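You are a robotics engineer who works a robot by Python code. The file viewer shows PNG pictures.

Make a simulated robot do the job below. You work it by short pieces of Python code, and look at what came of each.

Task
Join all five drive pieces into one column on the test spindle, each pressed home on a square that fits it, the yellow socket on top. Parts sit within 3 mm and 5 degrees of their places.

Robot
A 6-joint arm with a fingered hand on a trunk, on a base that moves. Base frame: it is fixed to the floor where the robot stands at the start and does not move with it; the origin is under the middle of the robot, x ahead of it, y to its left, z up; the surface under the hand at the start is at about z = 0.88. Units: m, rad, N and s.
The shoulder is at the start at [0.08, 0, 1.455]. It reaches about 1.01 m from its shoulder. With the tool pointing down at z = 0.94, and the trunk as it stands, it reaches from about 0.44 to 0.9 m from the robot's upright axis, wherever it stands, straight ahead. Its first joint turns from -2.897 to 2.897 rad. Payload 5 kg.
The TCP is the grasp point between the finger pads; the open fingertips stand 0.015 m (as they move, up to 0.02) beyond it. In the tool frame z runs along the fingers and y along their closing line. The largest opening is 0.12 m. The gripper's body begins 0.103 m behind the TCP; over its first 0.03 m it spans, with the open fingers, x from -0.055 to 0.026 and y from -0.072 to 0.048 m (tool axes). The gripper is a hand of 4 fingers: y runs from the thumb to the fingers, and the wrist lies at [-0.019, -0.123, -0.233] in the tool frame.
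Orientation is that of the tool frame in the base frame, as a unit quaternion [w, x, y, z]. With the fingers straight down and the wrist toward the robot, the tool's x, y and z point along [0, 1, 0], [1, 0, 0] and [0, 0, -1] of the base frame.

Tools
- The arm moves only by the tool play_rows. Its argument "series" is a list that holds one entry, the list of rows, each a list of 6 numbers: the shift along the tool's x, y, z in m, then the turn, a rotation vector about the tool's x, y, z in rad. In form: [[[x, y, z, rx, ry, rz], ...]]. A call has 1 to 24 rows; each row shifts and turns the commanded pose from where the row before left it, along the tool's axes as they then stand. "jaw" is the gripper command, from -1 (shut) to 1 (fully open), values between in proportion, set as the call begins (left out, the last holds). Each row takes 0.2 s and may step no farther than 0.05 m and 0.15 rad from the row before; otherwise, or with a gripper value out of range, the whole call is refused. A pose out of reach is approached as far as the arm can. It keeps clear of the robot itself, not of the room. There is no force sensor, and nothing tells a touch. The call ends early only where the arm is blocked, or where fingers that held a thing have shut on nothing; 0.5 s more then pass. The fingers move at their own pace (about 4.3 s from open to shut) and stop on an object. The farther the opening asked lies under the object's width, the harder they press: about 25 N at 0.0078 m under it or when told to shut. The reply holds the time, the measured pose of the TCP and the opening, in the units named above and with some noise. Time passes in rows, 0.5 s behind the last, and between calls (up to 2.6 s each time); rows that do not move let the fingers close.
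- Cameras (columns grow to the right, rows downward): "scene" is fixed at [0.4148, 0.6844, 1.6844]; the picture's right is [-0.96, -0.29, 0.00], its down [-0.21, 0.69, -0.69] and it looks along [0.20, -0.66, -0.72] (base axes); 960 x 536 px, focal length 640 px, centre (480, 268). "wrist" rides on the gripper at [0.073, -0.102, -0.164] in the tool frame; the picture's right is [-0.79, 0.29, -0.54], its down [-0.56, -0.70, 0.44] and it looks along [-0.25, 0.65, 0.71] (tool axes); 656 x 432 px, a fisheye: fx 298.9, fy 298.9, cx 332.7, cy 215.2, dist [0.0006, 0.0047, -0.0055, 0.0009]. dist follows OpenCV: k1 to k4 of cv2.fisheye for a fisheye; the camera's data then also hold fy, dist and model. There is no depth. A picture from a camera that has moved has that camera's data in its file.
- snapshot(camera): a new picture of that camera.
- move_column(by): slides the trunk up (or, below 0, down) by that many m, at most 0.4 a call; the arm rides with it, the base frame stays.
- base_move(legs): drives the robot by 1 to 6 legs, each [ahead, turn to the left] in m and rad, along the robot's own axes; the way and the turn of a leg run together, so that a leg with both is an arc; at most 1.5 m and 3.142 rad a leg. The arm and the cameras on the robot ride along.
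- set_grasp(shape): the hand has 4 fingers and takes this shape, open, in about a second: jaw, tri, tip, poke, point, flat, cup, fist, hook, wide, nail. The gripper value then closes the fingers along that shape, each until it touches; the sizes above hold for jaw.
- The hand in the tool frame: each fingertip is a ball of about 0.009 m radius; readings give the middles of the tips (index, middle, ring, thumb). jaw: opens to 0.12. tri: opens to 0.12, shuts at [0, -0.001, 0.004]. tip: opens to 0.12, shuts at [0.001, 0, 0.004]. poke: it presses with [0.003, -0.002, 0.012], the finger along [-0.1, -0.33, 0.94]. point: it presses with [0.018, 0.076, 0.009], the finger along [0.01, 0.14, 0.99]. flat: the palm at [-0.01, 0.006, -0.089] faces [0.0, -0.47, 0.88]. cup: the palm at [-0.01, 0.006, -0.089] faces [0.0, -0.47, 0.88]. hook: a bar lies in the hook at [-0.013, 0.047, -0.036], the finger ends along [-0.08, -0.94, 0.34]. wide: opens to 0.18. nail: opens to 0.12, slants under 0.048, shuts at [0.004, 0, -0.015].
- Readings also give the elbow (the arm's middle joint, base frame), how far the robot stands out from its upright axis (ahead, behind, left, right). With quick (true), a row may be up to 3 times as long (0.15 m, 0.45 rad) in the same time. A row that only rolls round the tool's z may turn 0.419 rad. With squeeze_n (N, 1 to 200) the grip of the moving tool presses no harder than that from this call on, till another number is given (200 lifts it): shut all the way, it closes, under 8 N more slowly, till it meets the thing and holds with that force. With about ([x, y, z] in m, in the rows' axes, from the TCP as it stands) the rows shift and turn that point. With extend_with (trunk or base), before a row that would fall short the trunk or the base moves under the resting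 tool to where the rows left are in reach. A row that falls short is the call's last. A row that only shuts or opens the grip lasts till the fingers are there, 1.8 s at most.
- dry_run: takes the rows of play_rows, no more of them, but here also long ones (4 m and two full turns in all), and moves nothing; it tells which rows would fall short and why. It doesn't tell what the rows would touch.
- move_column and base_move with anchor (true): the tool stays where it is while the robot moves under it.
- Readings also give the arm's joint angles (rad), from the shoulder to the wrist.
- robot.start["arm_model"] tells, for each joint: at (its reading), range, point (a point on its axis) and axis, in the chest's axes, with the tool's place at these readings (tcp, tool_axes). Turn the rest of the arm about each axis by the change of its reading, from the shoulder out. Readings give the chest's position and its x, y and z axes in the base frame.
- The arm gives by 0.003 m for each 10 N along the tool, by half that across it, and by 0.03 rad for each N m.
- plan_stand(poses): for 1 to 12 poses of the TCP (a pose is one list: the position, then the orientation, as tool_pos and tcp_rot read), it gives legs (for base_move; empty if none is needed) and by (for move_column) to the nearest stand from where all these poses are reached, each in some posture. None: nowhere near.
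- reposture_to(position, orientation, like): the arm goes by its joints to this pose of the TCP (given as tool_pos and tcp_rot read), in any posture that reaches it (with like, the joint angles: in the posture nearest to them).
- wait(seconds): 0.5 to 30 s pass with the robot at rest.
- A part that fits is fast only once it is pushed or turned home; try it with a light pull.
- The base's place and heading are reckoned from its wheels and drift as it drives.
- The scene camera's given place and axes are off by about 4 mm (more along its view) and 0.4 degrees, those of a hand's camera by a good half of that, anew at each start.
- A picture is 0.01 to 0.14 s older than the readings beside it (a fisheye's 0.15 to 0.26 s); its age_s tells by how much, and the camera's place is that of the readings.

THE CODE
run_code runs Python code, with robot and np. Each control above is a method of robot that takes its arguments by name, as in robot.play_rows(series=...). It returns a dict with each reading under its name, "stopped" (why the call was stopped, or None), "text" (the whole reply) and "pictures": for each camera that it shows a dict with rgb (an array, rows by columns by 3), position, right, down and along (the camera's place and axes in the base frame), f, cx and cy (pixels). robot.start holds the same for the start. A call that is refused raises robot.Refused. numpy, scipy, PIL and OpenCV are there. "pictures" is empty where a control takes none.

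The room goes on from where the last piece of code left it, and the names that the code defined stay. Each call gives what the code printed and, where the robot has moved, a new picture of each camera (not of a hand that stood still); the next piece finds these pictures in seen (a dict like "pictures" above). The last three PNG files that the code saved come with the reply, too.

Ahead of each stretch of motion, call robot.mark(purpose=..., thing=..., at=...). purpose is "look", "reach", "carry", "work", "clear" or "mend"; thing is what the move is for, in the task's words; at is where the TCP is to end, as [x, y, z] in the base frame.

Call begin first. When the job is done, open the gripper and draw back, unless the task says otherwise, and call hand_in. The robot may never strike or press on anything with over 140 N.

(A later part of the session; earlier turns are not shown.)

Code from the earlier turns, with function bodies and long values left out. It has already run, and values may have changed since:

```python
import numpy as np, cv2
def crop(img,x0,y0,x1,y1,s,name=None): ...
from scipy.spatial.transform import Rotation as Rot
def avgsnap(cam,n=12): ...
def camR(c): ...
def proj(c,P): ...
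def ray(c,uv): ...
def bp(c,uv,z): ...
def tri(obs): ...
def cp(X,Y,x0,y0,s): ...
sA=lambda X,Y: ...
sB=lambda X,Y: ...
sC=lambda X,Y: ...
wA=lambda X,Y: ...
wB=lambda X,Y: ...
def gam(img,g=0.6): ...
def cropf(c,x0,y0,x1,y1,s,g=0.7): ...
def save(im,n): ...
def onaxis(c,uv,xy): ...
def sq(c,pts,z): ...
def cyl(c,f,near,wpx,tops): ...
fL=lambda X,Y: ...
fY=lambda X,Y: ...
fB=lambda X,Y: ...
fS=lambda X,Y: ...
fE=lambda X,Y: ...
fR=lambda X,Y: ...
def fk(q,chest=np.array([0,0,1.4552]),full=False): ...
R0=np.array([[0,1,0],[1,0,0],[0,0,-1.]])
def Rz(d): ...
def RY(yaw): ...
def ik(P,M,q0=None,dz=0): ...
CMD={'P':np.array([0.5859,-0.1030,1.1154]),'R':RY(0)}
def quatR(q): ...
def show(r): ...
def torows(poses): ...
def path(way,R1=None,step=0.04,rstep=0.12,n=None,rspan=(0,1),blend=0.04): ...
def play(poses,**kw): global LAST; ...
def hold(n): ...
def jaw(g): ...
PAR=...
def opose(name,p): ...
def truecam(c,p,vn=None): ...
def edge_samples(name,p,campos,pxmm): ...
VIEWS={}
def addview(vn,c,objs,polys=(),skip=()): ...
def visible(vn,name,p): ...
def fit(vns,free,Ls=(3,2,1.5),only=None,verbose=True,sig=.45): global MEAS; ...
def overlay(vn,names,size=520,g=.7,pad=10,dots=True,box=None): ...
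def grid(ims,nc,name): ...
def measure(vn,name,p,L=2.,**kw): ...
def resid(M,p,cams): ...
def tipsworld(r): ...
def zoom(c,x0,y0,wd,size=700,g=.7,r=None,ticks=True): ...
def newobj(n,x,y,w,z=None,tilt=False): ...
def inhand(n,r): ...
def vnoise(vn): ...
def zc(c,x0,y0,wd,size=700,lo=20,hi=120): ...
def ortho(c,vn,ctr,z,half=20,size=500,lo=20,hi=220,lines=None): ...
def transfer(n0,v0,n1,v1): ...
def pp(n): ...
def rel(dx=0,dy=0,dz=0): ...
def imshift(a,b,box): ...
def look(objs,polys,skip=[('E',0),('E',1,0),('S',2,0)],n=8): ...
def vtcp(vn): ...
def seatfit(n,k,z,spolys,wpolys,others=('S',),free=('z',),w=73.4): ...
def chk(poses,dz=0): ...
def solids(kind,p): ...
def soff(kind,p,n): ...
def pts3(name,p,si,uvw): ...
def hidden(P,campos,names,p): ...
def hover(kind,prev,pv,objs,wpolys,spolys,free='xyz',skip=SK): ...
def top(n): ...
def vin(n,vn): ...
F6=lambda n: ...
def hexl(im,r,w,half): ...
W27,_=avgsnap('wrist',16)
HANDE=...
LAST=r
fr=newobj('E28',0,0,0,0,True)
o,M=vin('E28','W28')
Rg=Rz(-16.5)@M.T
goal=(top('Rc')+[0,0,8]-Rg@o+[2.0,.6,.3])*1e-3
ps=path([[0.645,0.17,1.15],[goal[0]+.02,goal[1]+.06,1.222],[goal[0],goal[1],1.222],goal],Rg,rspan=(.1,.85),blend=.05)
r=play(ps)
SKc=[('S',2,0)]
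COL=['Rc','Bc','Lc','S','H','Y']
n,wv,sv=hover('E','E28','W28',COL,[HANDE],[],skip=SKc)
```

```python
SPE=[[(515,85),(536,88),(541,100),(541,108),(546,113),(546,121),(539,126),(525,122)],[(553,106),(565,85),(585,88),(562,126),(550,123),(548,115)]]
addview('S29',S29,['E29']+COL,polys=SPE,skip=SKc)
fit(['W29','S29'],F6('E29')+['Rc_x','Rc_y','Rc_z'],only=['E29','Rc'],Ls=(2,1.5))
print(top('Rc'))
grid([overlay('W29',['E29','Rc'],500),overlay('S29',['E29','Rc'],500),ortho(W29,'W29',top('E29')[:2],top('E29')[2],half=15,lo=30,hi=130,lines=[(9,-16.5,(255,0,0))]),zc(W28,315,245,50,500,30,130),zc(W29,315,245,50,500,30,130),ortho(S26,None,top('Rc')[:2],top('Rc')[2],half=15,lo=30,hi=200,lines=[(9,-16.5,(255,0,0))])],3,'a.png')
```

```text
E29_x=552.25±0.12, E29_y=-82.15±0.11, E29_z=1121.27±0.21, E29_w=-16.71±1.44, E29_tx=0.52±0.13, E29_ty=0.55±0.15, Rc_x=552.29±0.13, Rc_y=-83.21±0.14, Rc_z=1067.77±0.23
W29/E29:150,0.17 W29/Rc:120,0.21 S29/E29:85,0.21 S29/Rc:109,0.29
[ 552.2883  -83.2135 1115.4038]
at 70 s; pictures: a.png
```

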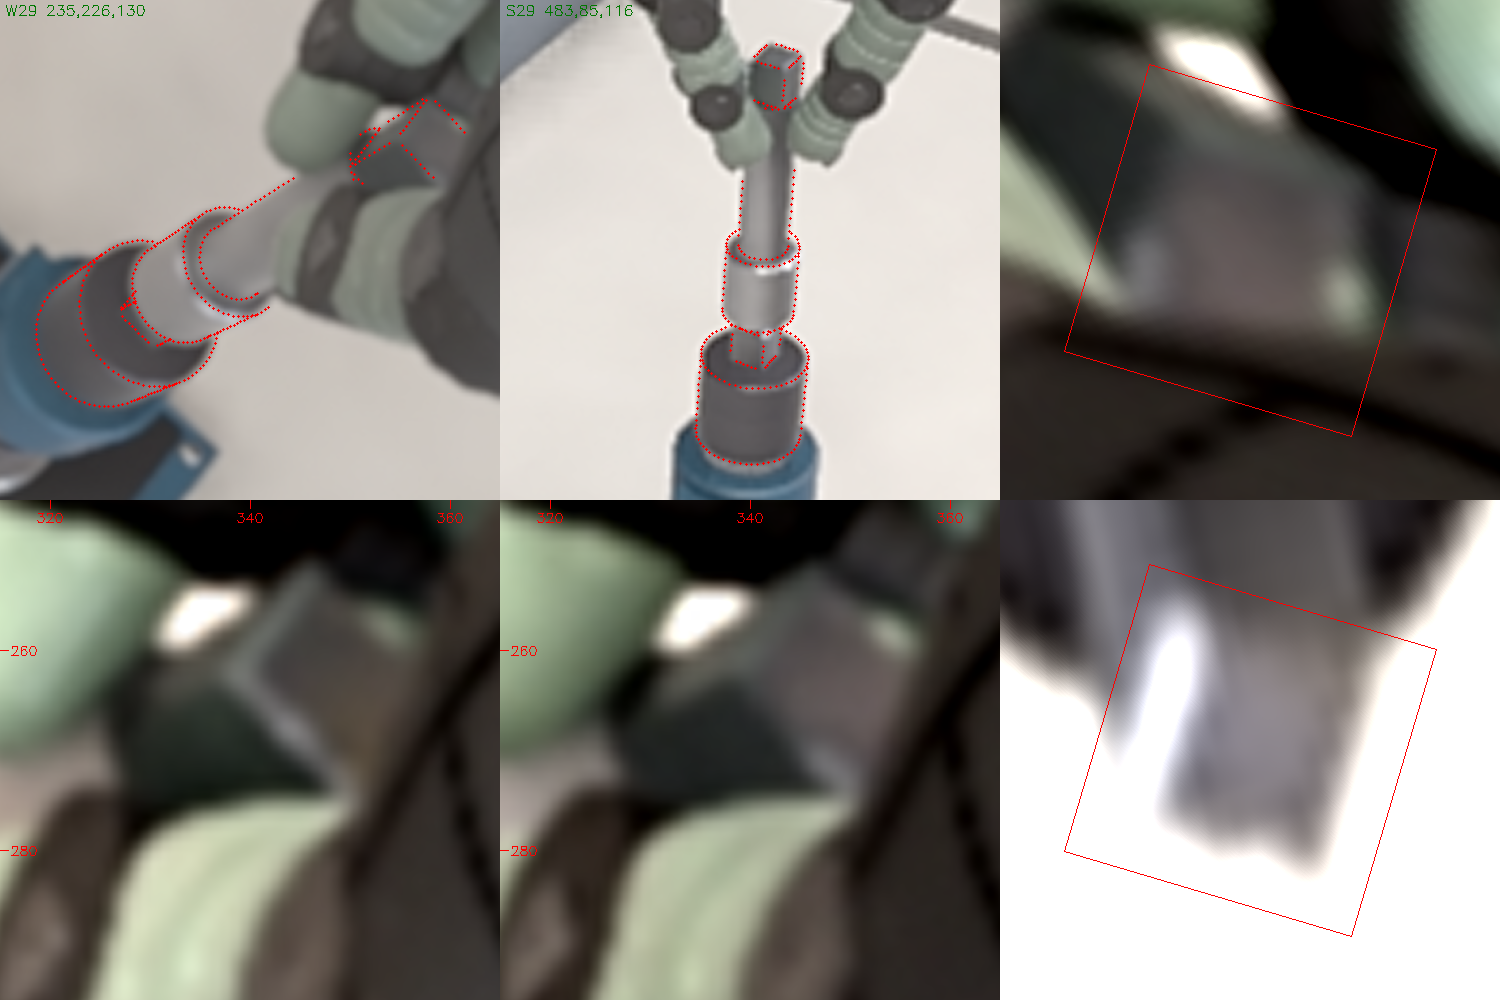

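```python
robot.mark(purpose='work',thing='extension onto the small reducer',at=[0.551,-0.083,1.182])
r=play(path([rel(0,-1,-2),rel(0,-1,-13)],n=5,blend=.001))
n,wv,sv=hover('E','E29','W29',COL,[HANDE],[np.array(p)+[-1,8] for p in SPE],skip=SKc,free=('x','y','z','w','tx','ty'))
grid([overlay(wv,[n,'Rc'],750,box=(215,225,150)),overlay(sv,[n,'Rc'],750)],2,'a.png')
```

```text
t 71.1 pos [ 0.5501 -0.0826  1.1955] err mm [-2.   0.4  5.2] roterr deg [-0.02 -0.52 -0.14] gap 0.0027 stopped None
   tips [[0.0108, 0.0024, 0.0019], [-0.0142, 0.0149, 0.0076], [-0.0323, -0.0055, -0.0788], [0.0024, -0.0059, 0.0012]] q [0.288, 0.206, 0.0, 2.311, 0.18, -1.831, -0.176] chest [-0.0011, 0.0011, 1.5587]
view 30 (array([ 549.82,  -83.52, 1196.58]), array([-0.47, -3.09, -0.27]))
E30 {'x': 552.15, 'y': -83.73, 'z': 1117.08, 'w': -16.74, 'tx': 0.41, 'ty': -0.02}
E30_x=552.44±0.22, E30_y=-83.62±0.17, E30_z=1117.49±0.31, E30_w=-9.14±1.64, E30_tx=-1.15±0.17, E30_ty=0.36±0.23
W30/E30:111,0.35 S30/E30:71,0.58
at 71 s; pictures: scene, wrist, a.png
```

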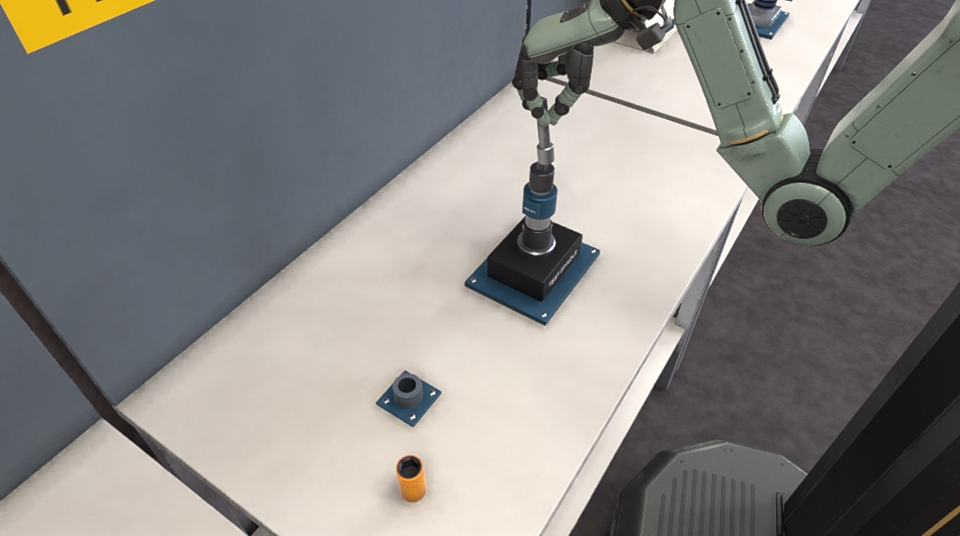

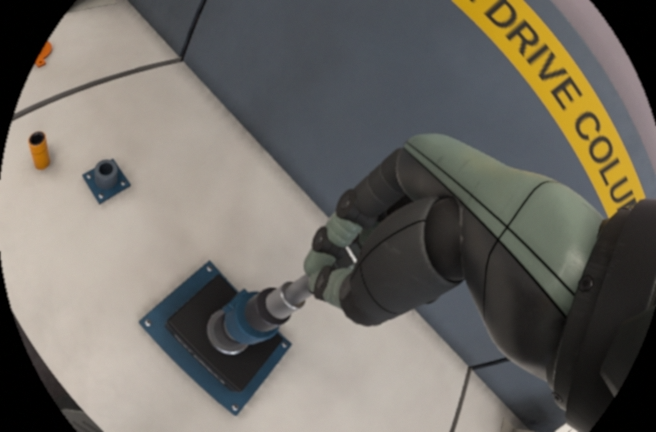

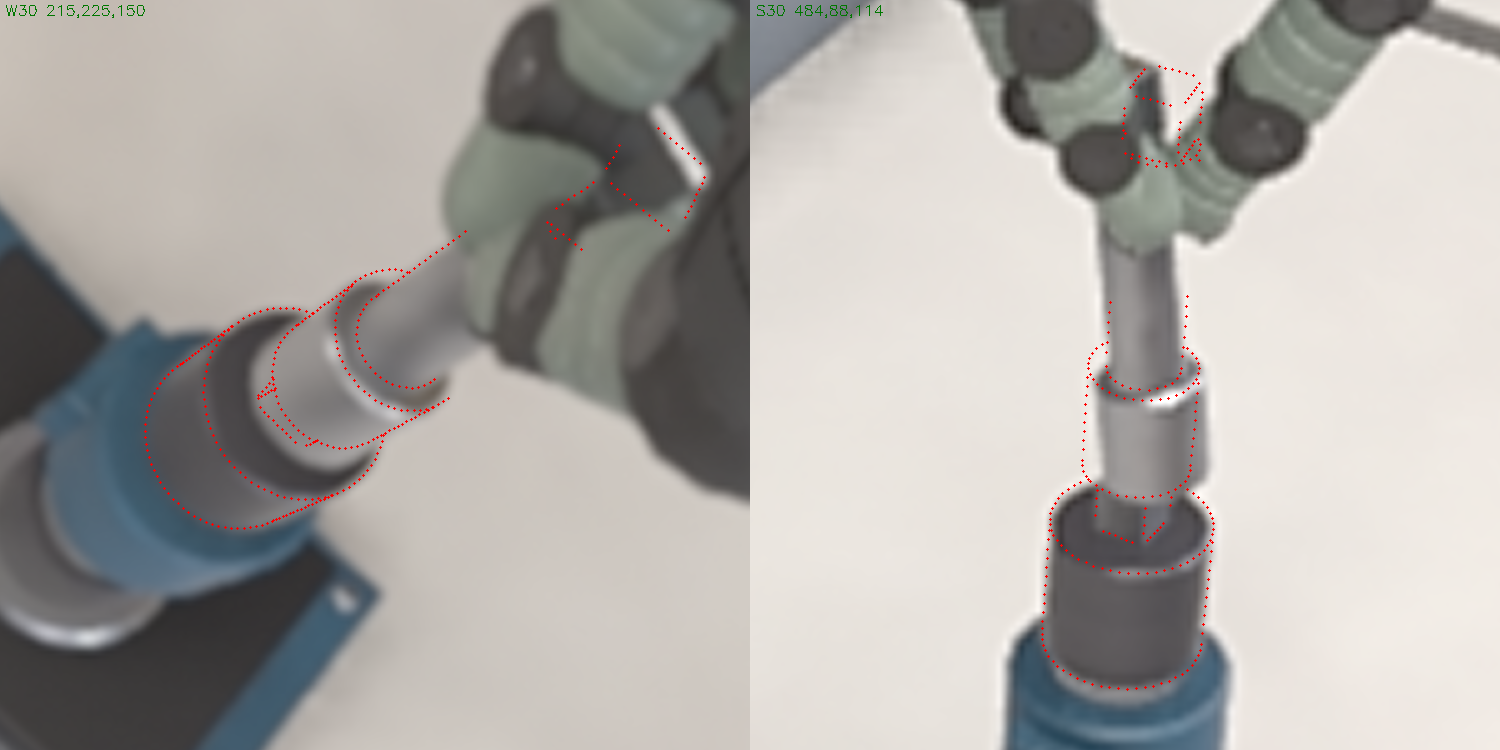

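```python
W30,_=avgsnap('wrist',24);S30,_=avgsnap('scene',24)
HANDE2=[(410,128),(656,190),(656,432),(540,385),(497,352),(465,288),(420,312),(370,332),(338,308),(312,301),(305,288),(302,264),(304,245),(320,215),(350,175),(400,145)]
addview('W30',W30,['E30']+COL,polys=[HANDE2],skip=SKc)
addview('S30',S30,['E30']+COL,polys=[[(515,85),(534,88),(542,98),(543,108),(548,108),(556,100),(565,85),(585,88),(556,127),(540,129),(528,120)]],skip=SKc)
PAR.update(E30_x=549,E30_y=-83,E30_z=1115.5,E30_tx=1,E30_ty=7.5,E30_w=-20)
fit(['W30','S30'],F6('E30'),only=['E30'],Ls=(4,3,2,1.5))
o,M=vin('E30','W30');print(o,M,[o+M[:,2]*h for h in(75,84,98)])
grid([overlay('W30',['E30'],750,box=(245,220,130)),overlay('S30',['E30'],750,box=(500,88,90)),zc(W30,295,225,80,750,20,150),zc(S30,520,88,50,750,20,200)],2,'a.png')
print(LAST['text'])
```

```text
E30_x=547.20±0.13, E30_y=-81.18±0.12, E30_z=1117.95±0.23, E30_w=-22.25±5.56, E30_tx=2.95±0.26, E30_ty=9.38±0.20
W30/E30:126,0.13 S30/E30:69,0.22
[ 2.9575 -6.865  78.3499] [[-0.3683  0.9279 -0.0584]
 [ 0.9028  0.372   0.216 ]
 [ 0.2221  0.0268 -0.9747]] [array([-1.4256,  9.3324,  5.2511]), array([-1.9516, 11.2761, -3.5208]), array([ -2.7698,  14.2996, -17.1659])]
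time: 71.1
tool_pos: [0.5501, -0.0826, 1.1955]
tcp_rot: [0.023, 0.709, 0.705, 0.016]
finger_gap: 0.0027
shape: tri
fingertips: [[0.0108, 0.0024, 0.0019], [-0.0142, 0.0149, 0.0076], [-0.0323, -0.0055, -0.0788], [0.0024, -0.0059, 0.0012]]
joint angles: [0.288, 0.206, 0.0, 2.311, 0.18, -1.831, -0.176]
elbow: [0.1988, -0.0342, 1.1715]
joints allow a turn about the tool's z of: [1.047, -0.698]
trunk travel left (down, up): [-0.839, 0.001]
robot x, y, heading: [0.0021, 0.0, -0.003]
stands out: [0.61, 0.296, 0.338, 0.338]
chest position: [-0.0011, 0.0011, 1.5587]
chest axes: [[1.0, 0.0001, 0.0011], [-0.0001, 1.0, -0.0003], [-0.0011, 0.0003, 1.0]]
at 71 s; pictures: a.png
```

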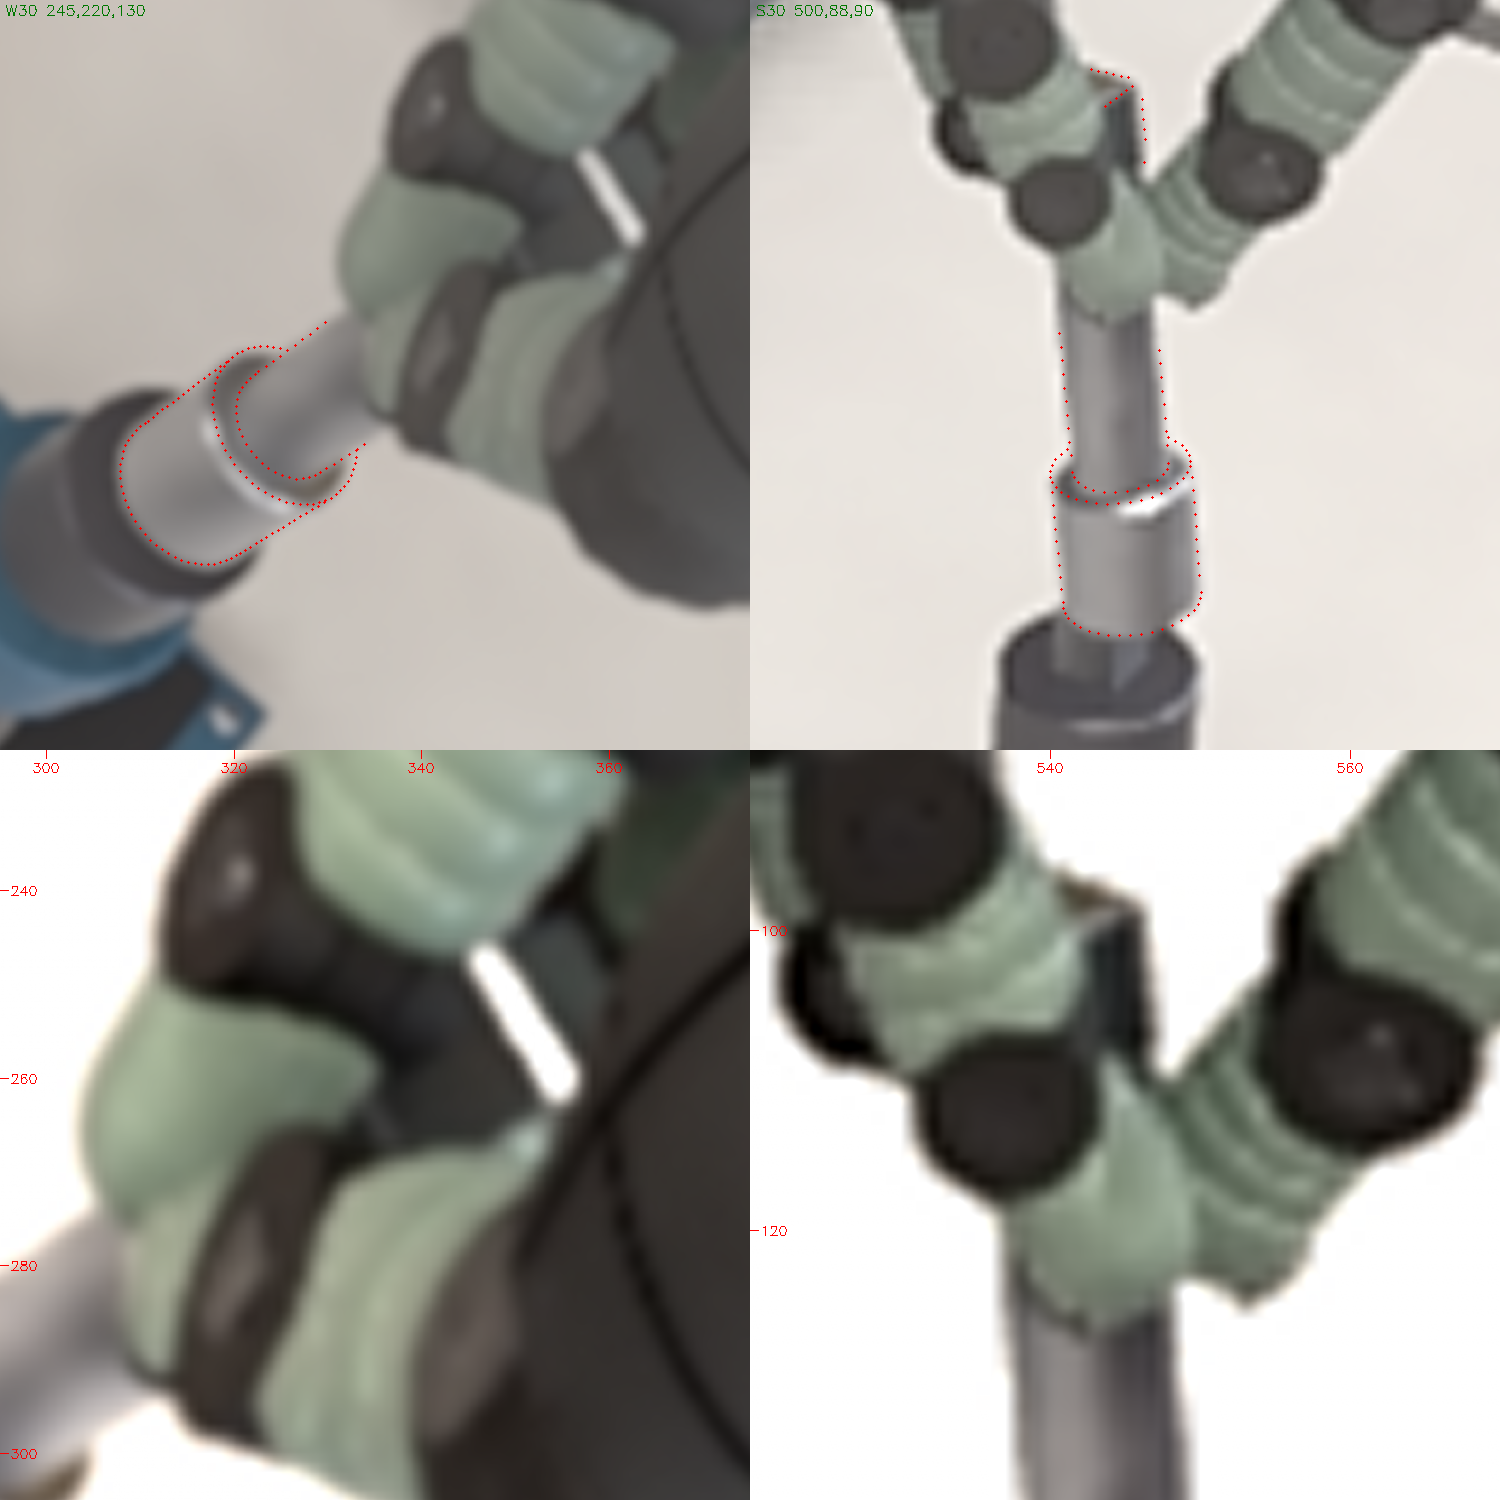

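```python
def ridge(c,box,frac=.5):
    x0,y0,x1,y1=box;g=c['rgbf'][y0:y1,x0:x1].min(2);w=np.clip(g-(g.max()*frac+np.median(g)*(1-frac)),0,None)
    yy,xx=np.mgrid[y0:y1,x0:x1];P=np.c_[xx.ravel(),yy.ravel()];w=w.ravel();m=w@P/w.sum();C=(P-m).T@((P-m)*w[:,None])/w.sum();e,v=np.linalg.eigh(C);return m,v[:,1],np.sqrt(12*e[1])
def lineyaw(vn,n,a,b):
    tc=truecam(VIEWS[vn]['c'],PAR,vn);O,T,w=opose(n,PAR);t=top(n)*1e-3;out=[]
    for u in(a,b):
        d=ray(tc,u);out.append(T.T@(tc['position']+d*((t-tc['position'])@T[:,2])/(d@T[:,2])-t)*1e3)
    e=out[1]-out[0];return np.degrees(np.arctan2(e[1],e[0]))%90-90,out
m,v,L=ridge(W30,(343,243,360,264));print(m,v,L,lineyaw('W30','E30',m-v*L/2,m+v*L/2))
```

```text
[351.3879 254.769 ] [0.5232 0.8522] 15.377931620202544 (np.float64(-37.16110129105084), [array([-1.1338,  5.9423,  0.    ]), array([-7.3021, -2.1956,  0.    ])])
at 71 s; pictures: none, as the robot has not moved
```

```python
PAR['E30_w']=-37.2;fit(['W30','S30'],[f for f in F6('E30') if f!='E30_w'],only=['E30'],Ls=(2,1.5))
o,M=vin('E30','W30');Rg=Rz(-16.5)@M.T;print(np.degrees(Rot.from_matrix(Rg@R0.T).as_rotvec()))
def pivot(P0,Ra,o,foot1,Rb,n):
    f0=P0+Ra@o;rv=Rot.from_matrix(Rb@Ra.T).as_rotvec();w=np.minimum(1,np.minimum(np.arange(1,n+1),np.arange(n,0,-1))/3.);out=[]
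    for u in np.cumsum(w)/w.sum():
        R=Rot.from_rotvec(rv*u).as_matrix()@Ra;out.append((f0+(foot1-f0)*u-R@o,R))
    return out
foot=(top('Rc')+[0,0,5]+[1.4,.1,1.5])*1e-3
ps=path([rel(0,0,10)],n=3);ps+=pivot(ps[-1][0],CMD['R'],o*1e-3,foot,Rg,7)
print(ps[2][0]+CMD['R']@o*1e-3,foot,ps[-1][0]);assert chk(ps,.105)<1e-3
robot.mark(purpose='mend',thing='extension (fourth drive piece)',at=[float(x) for x in ps[-1][0]])
r=play(ps)
n,wv,sv=hover('E','E30','W30',COL,[HANDE2],[[(510,80),(590,80),(570,126),(525,126)]],skip=SKc,free=('x','y','z','tx','ty'))
grid([overlay(wv,[n,'Rc'],750,box=(235,220,140)),overlay(sv,[n,'Rc'],750,box=(490,80,110)),zc(W31,295,225,80,750,20,150),zc(S31,520,83,55,750,20,200)],2,'a.png')
```

```text
E30_x=547.22±0.13, E30_y=-81.20±0.12, E30_z=1117.93±0.23, E30_tx=2.90±0.26, E30_ty=9.35±0.19
W30/E30:123,0.13 S30/E30:67,0.20
[ -1.0643 -12.9121  20.3826]
[ 0.5488 -0.0807  1.1217] [ 0.5537 -0.0831  1.1219] [ 0.5436 -0.0852  1.1999]
ik worst 0.0 margin 0.154 last q [ 0.46  0.14  0.    2.31  0.56 -1.73 -0.53]
t 73.3 pos [ 0.5429 -0.0856  1.197 ] err mm [-0.7 -0.4 -2.9] roterr deg [-0.2  -0.19 -0.08] gap 0.0026 stopped None
   tips [[0.0115, 0.0028, 0.0034], [-0.0142, 0.0149, 0.0076], [-0.0323, -0.0055, -0.0788], [0.0015, -0.006, 0.001]] q [0.459, 0.136, 0.0, 2.316, 0.559, -1.716, -0.538] chest [-0.0004, 0.0001, 1.5607]
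view 31 (array([ 541.42,  -86.27, 1197.23]), array([ -1.13, -12.84,  19.88]))
E31 {'x': 551.52, 'y': -84.34, 'z': 1119.17, 'w': -17.01, 'tx': -0.03, 'ty': 0.06}
E31_x=551.90±0.17, E31_y=-82.37±0.11, E31_z=1117.91±0.19, E31_tx=1.54±0.24, E31_ty=0.78±0.27
W31/E31:122,0.13 S31/E31:58,0.27
at 73 s; pictures: scene, wrist, a.png
```

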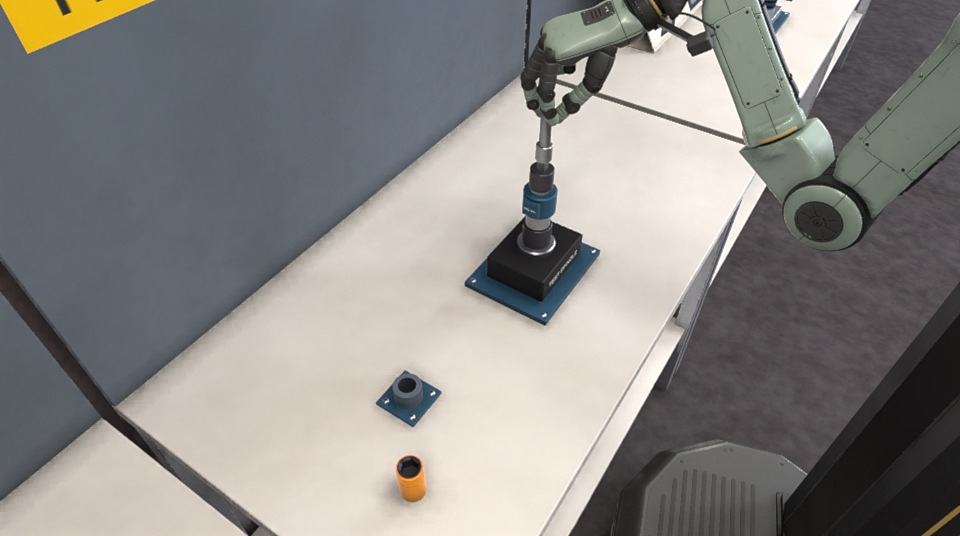

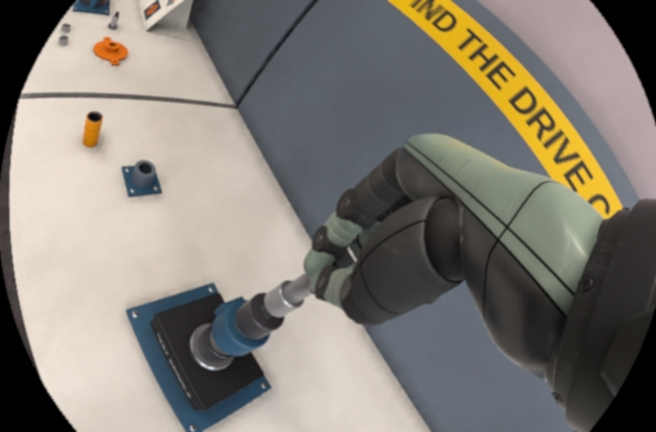

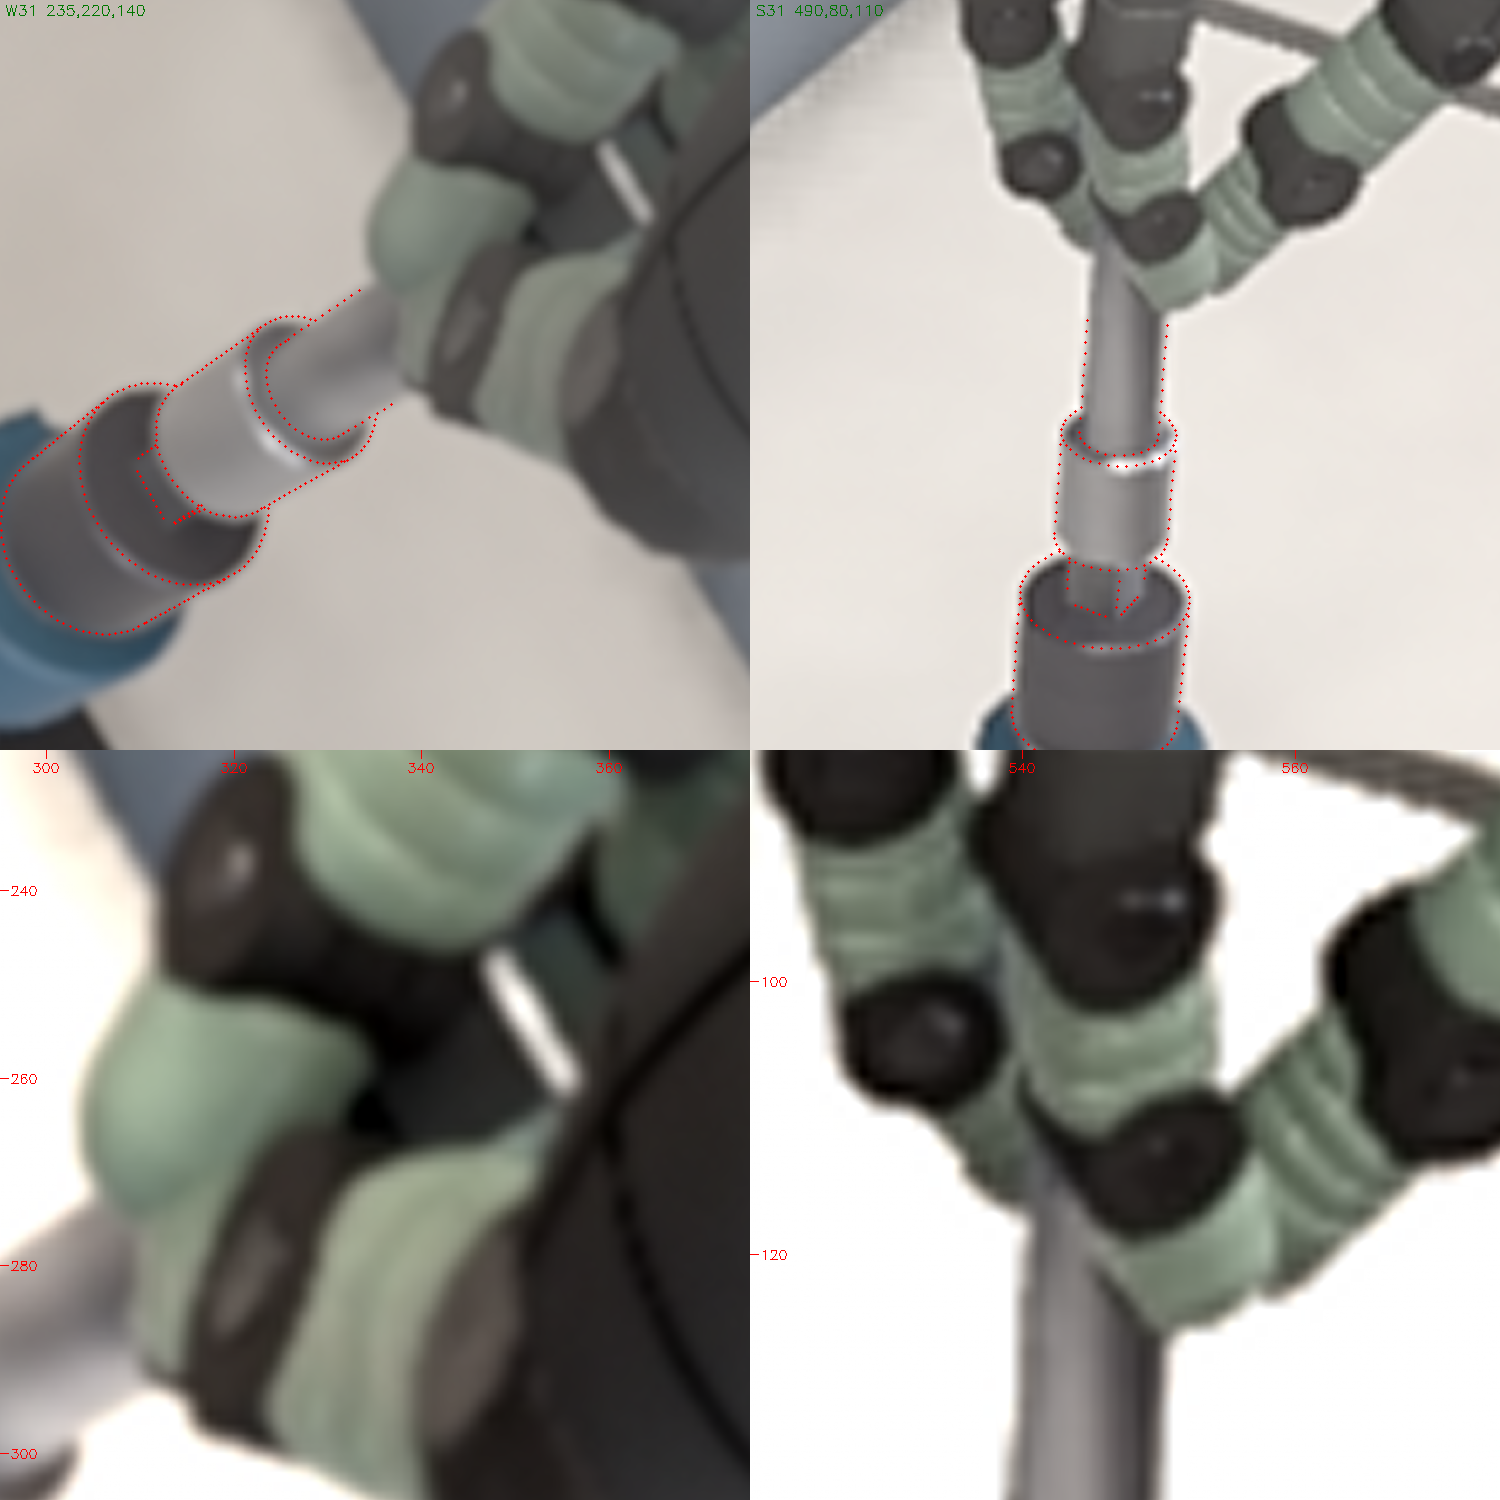

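```python
W31,_=avgsnap('wrist',30);S31,_=avgsnap('scene',30)
SPE2=[[(510,80),(590,80),(570,126),(552,128),(543,120),(535,119)]]
addview('W31',W31,['E31']+COL,polys=[HANDE2],skip=SKc);addview('S31',S31,['E31']+COL,polys=SPE2,skip=SKc)
fit(['W31'],vnoise('W31'),only=COL,Ls=(2,1.5),verbose=2)
fit(['W31','S31'],[f for f in F6('E31') if f!='E31_w']+['Rc_x','Rc_y','Rc_z'],only=['E31','Rc'],Ls=(2,1.5))
for fr_ in(.3,.5):
    m,v,L=ridge(W31,(343,243,360,264),fr_);print(m,v,L,lineyaw('W31','E31',m-v*L/2,m+v*L/2))
print(top('E31'))
grid([ortho(W31,'W31',top('E31')[:2],top('E31')[2],half=15,lo=15,hi=90,lines=[(9,-16.5,(255,0,0)),(6.3,-16.5,(255,255,0))]),ortho(W31,'W31',top('E31')[:2],top('E31')[2],half=15,lo=15,hi=200,lines=[(9,-16.5,(255,0,0))]),ortho(W31,'W31',top('Rc')[:2],top('Rc')[2]-14,half=22,lo=30,hi=90,lines=[(6.3,-16.5,(255,0,0))]),overlay('W31',['E31','Rc'],500),overlay('S31',['E31','Rc'],500),zc(W31,240,275,70,500,30,100)],3,'a.png')
```

```text
W31_nx=-1.23±0.21, W31_ny=-0.51±0.22, W31_nz=0.21±0.24, W31_na=-0.50±0.03, W31_nb=-0.05±0.03, W31_nc=0.29±0.02
W31/Rc:139,0.39 W31/Bc:152,0.17 W31/Lc:76,0.31 W31/S:303,0.20 W31/H:95,0.17 W31/Y:64,0.13
E31_x=551.89±0.17, E31_y=-82.37±0.11, E31_z=1117.88±0.19, E31_tx=1.53±0.25, E31_ty=0.88±0.26, Rc_x=552.48±0.13, Rc_y=-83.44±0.11, Rc_z=1067.48±0.19
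W31/E31:125,0.16 W31/Rc:138,0.39 S31/E31:61,0.29 S31/Rc:99,0.27
[351.6878 254.0809] [0.5058 0.8626] 14.233274090454765 (np.float64(-17.24059616976274), [array([-2.256 ,  5.3315,  0.    ]), array([-5.0969, -3.823 , -0.    ])])
[351.6391 254.0171] [0.5105 0.8599] 13.014147437213325 (np.float64(-16.680502928951057), [array([-2.416 ,  5.0001,  0.    ]), array([-4.9297, -3.3889,  0.    ])])
[ 553.3962  -84.9989 1216.2271]
at 73 s; pictures: a.png
```

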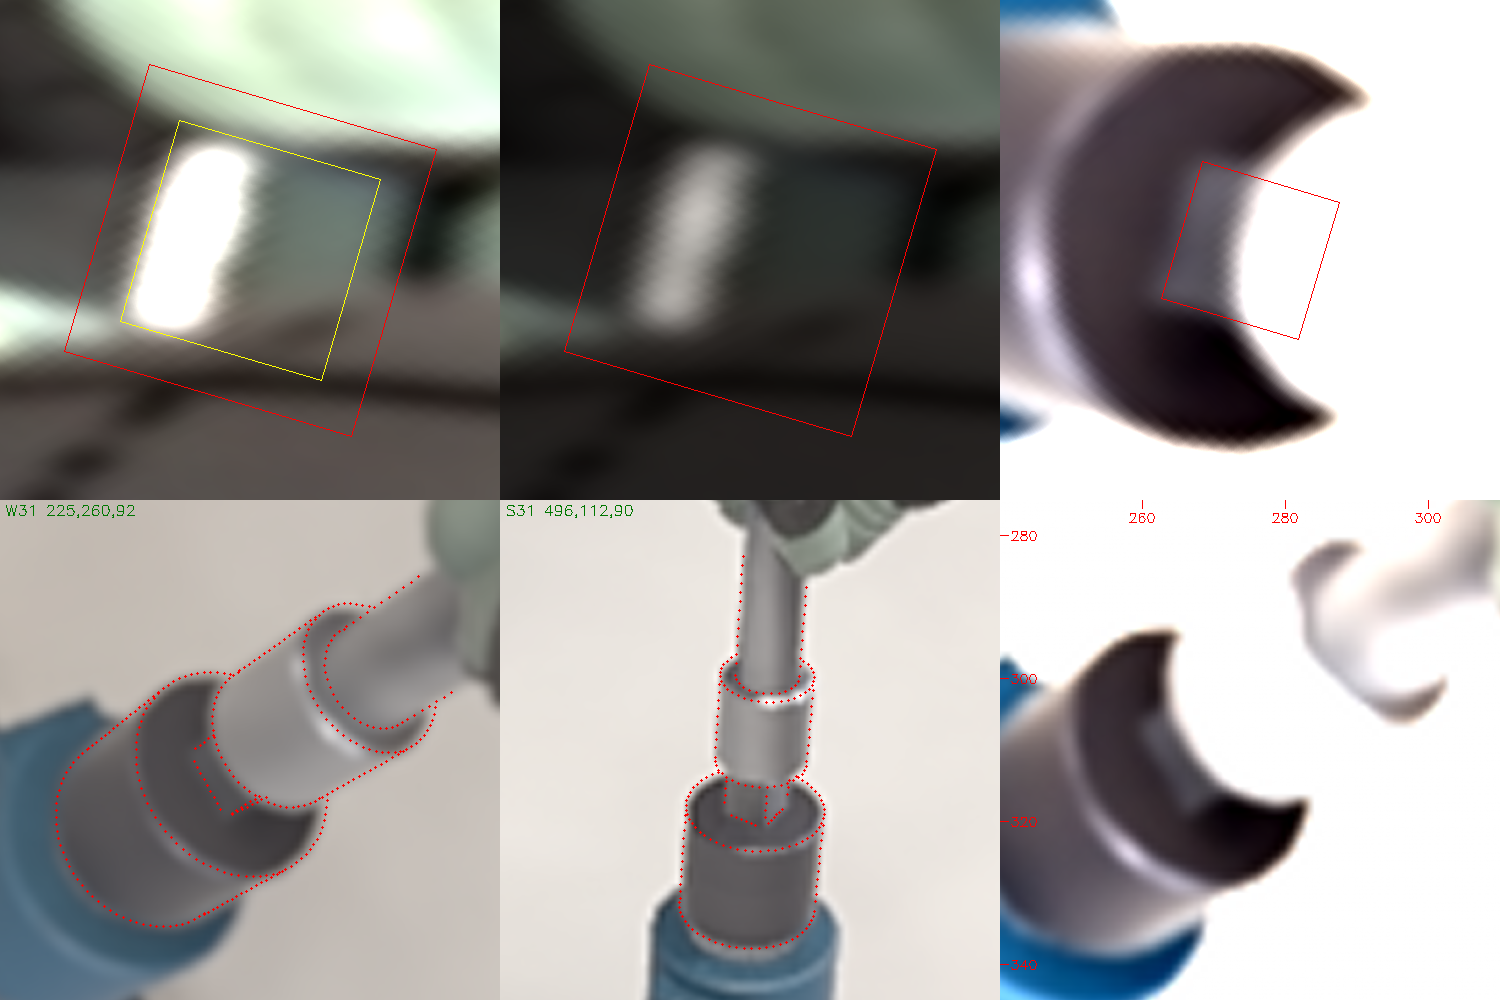

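```python
def trim(n,wv,target,yaw=None,gain=1.,rows=3):
    o,M=vin(n,wv);O,T,w=opose(n,PAR)
    D=Rz(0 if yaw is None else yaw-w)@Rot.from_rotvec(-gain*Rot.from_matrix(T).as_rotvec()).as_matrix()
    foot=CMD['P']+CMD['R']@o*1e-3+(np.array(target)-O)*1e-3
    return pivot(CMD['P'],CMD['R'],o*1e-3,foot,D@CMD['R'],rows)
r=play(trim('E31','W31',[552.4,-83.35,1117.4]))
n,wv,sv=hover('E','E31','W31',COL,[HANDE2],SPE2,skip=SKc,free=('x','y','z','tx','ty'))
fit([wv,sv],['Rc_x','Rc_y','Rc_z'],only=['Rc'],Ls=(2,1.5))
m,v,L=ridge(VIEWS[wv]['c'],(343,243,360,264),.4);print(m,L,lineyaw(wv,n,m-v*L/2,m+v*L/2)[0])
```

```text
t 74.5 pos [ 0.5415 -0.0854  1.1988] err mm [-1.3 -1.4 -0.6] roterr deg [-0.11  0.01 -0.16] gap 0.0026 stopped None
   tips [[0.0115, 0.0028, 0.0034], [-0.0142, 0.0149, 0.0076], [-0.0323, -0.0055, -0.0788], [0.0015, -0.006, 0.001]] q [0.449, 0.126, 0.0, 2.334, 0.534, -1.707, -0.552] chest [-0.0004, 0.0002, 1.5607]
view 32 (array([ 541.51,  -85.22, 1197.61]), array([ -2.78, -13.64,  20.44]))
E32 {'x': 553.41, 'y': -83.36, 'z': 1118.37, 'w': -16.6, 'tx': 0.0, 'ty': -0.19}
E32_x=551.55±0.17, E32_y=-82.96±0.11, E32_z=1120.72±0.18, E32_tx=0.02±0.23, E32_ty=-0.38±0.28
W32/E32:129,0.17 S32/E32:60,0.25
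Rc_x=552.42±0.13, Rc_y=-83.32±0.09, Rc_z=1067.74±0.17
W32/Rc:148,0.33 S32/Rc:108,0.28
[350.1051 251.1531] 9.907927689028009 -20.584271221422227
at 74 s; pictures: scene, wrist
```

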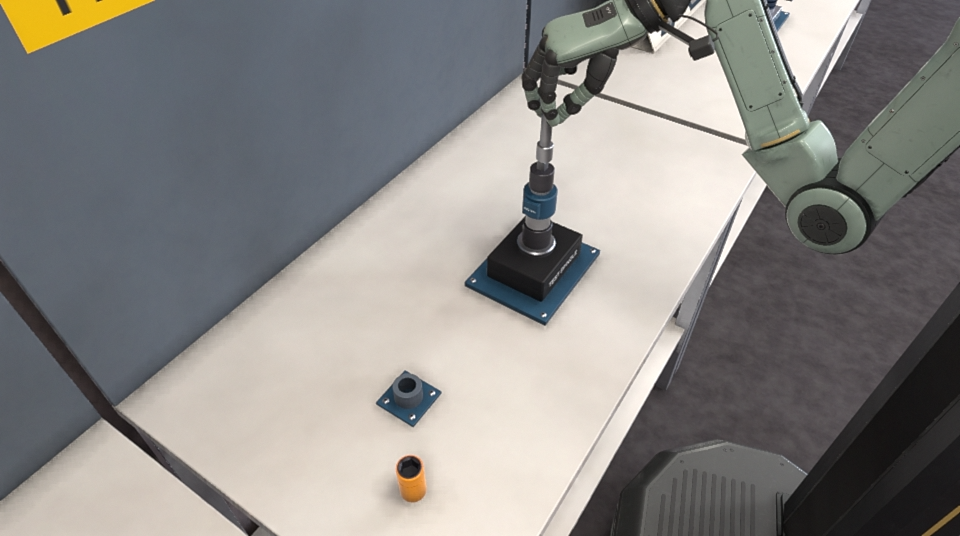

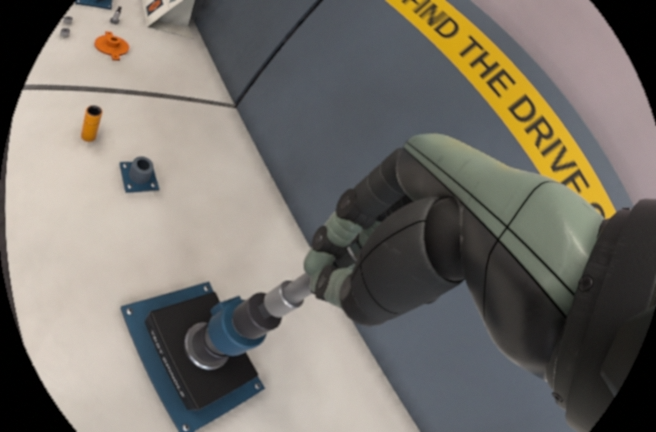

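```python
r=robot.wait(seconds=0.5);show(r)
n,wv,sv=hover('E','E31','W31',COL,[HANDE2],SPE2,skip=SKc,free=('x','y','z','tx','ty'))
fit([wv,sv],['Rc_x','Rc_y','Rc_z'],only=['Rc'],Ls=(2,1.5))
print('scene 31->32->33',imshift(S31,S32,(532,130,556,160)),imshift(S32,S33,(532,130,556,160)))
print('wrist',imshift(W31,W32,(275,275,303,308)),imshift(W32,W33,(275,275,303,308)),[ (globals()[k]['age_s']) for k in('W31','W32','W33','S31','S32','S33')])
print({k:round(PAR[k],2) for k in PAR if k.startswith(('W32_','W33_'))})
grid([overlay('W33',['E33','Rc'],500),overlay('S33',['E33','Rc'],500),ortho(W33,'W33',top('E33')[:2],top('E33')[2],half=15,lo=15,hi=110,lines=[(9,-16.5,(255,0,0))]),zc(W31,325,235,45,500,15,130),zc(W33,325,235,45,500,15,130),overlay('W33',['S','Bc','Lc'],500)],3,'a.png')
```

```text
t 75.0 pos [ 0.5416 -0.0854  1.1986] err mm [-1.2 -1.4 -0.8] roterr deg [-0.05  0.1  -0.15] gap 0.0026 stopped None
   tips [[0.0115, 0.0028, 0.0034], [-0.0142, 0.0149, 0.0076], [-0.0323, -0.0055, -0.0788], [0.0015, -0.006, 0.001]] q [0.449, 0.126, 0.0, 2.332, 0.534, -1.707, -0.55] chest [-0.0003, 0.0002, 1.5607]
view 33 (array([ 540.89,  -85.69, 1197.65]), array([ -2.7 , -13.48,  20.45]))
E33 {'x': 552.57, 'y': -83.75, 'z': 1118.38, 'w': -16.59, 'tx': 0.06, 'ty': -0.02}
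E33_x=551.41±0.16, E33_y=-83.48±0.11, E33_z=1119.86±0.17, E33_tx=0.10±0.24, E33_ty=-0.12±0.27
W33/E33:126,0.15 S33/E33:61,0.20
Rc_x=552.46±0.13, Rc_y=-83.30±0.10, Rc_z=1067.76±0.17
W33/Rc:143,0.32 S33/Rc:108,0.27
scene 31->32->33 (array([ 0.65, -0.21]), 0.988) (array([0.03, 0.01]), 0.999)
wrist (array([-0.03,  0.03]), 0.995) (array([-0.04, -0.02]), 0.993) [0.178, 0.191, 0.166, 0.035, 0.049, 0.023]
{'W32_nx': np.float64(0.28), 'W32_ny': np.float64(1.09), 'W32_nz': np.float64(1.05), 'W32_na': np.float64(0.18), 'W32_nb': np.float64(0.08), 'W32_nc': np.float64(-0.1), 'W33_nx': np.float64(0.79), 'W33_ny': np.float64(1.34), 'W33_nz': np.float64(0.41), 'W33_na': np.float64(0.11), 'W33_nb': np.float64(-0.03), 'W33_nc': np.float64(-0.09)}
at 75 s; pictures: scene, wrist, a.png
```

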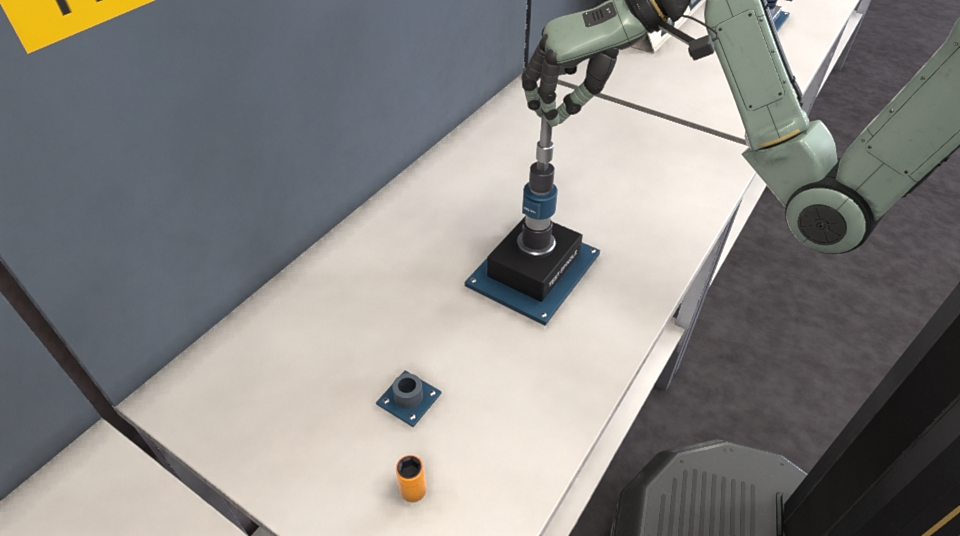

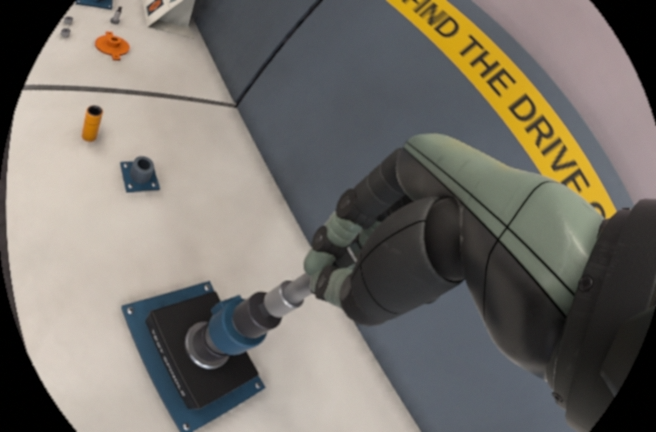

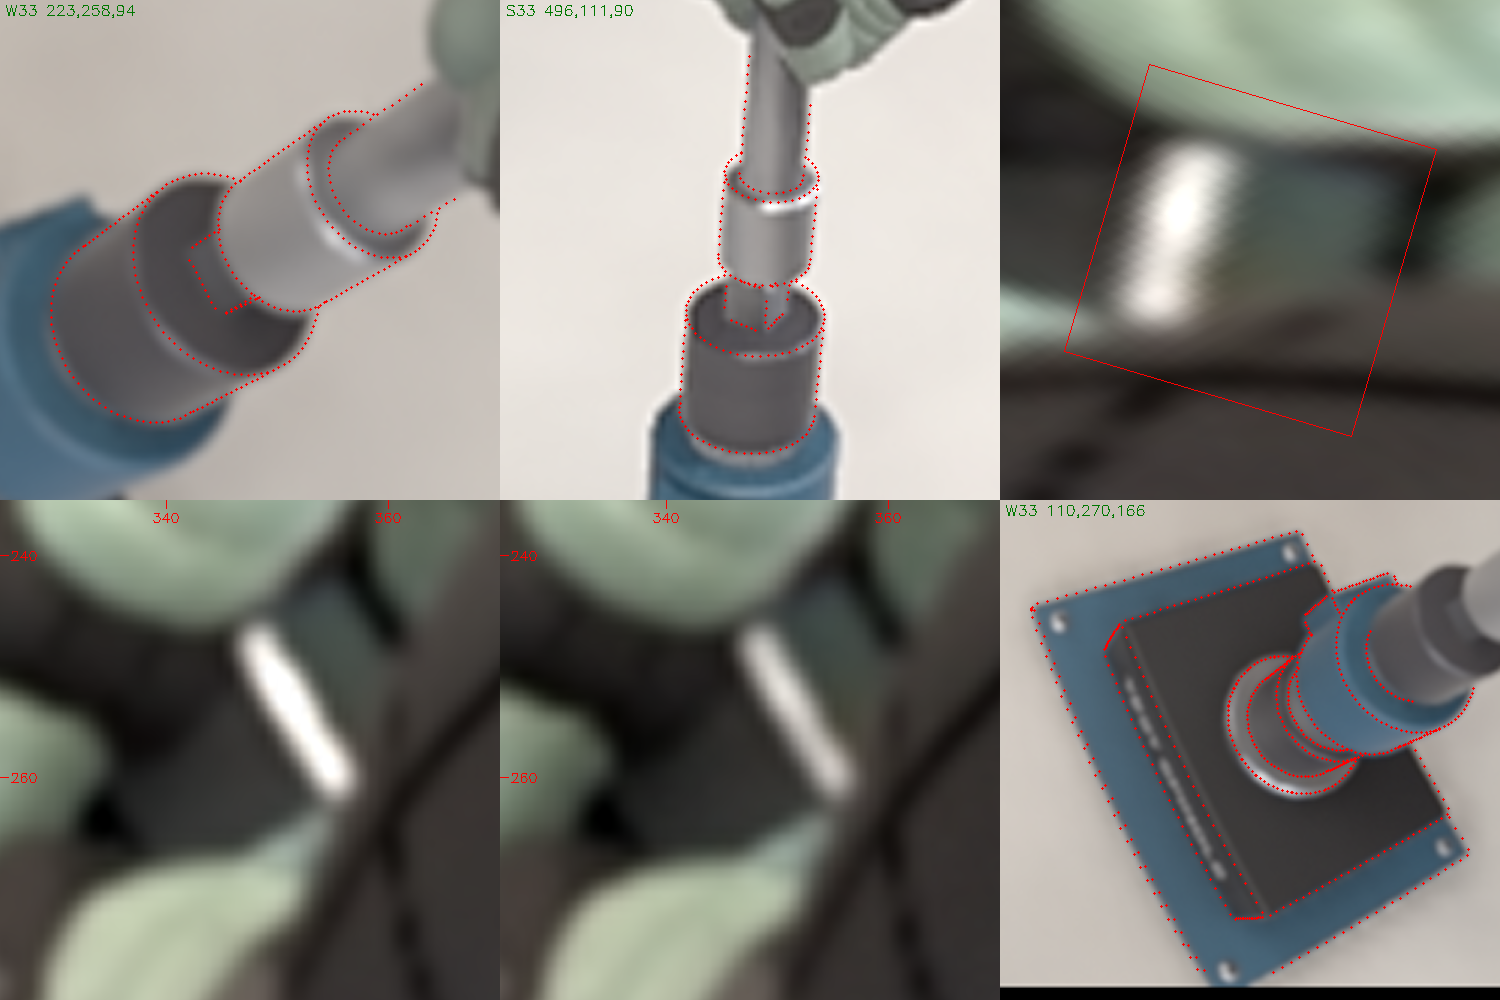

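```python
def settle(ps,k=2): return ps+[ps[-1]]*k
robot.mark(purpose='work',thing='extension onto the small reducer',at=[0.5425,-0.085,1.180])
r=play(settle(path([rel(1.0,.2,-3)],n=2)))
n,wv,sv=hover('E',n,wv,COL,[HANDE2],[np.array(p)+[0,2] for p in SPE2],skip=SKc,free=('x','y','z'))
```

```text
t 75.8 pos [ 0.5428 -0.0835  1.1953] err mm [-1.   0.3 -1.1] roterr deg [-0.05  0.1  -0.15] gap 0.0026 stopped None
   tips [[0.0115, 0.0028, 0.0034], [-0.0142, 0.0149, 0.0076], [-0.0323, -0.0055, -0.0788], [0.0015, -0.006, 0.001]] q [0.445, 0.12, 0.0, 2.325, 0.531, -1.696, -0.555] chest [-0.0002, 0.0001, 1.5607]
view 34 (array([ 542.41,  -84.95, 1194.25]), array([ -2.66, -13.42,  20.45]))
E34 {'x': 552.85, 'y': -82.71, 'z': 1116.45, 'w': -16.59, 'tx': 0.12, 'ty': -0.06}
E34_x=552.74±0.12, E34_y=-82.69±0.06, E34_z=1116.63±0.17
W34/E34:127,0.15 S34/E34:62,0.19
at 76 s; pictures: scene, wrist
```

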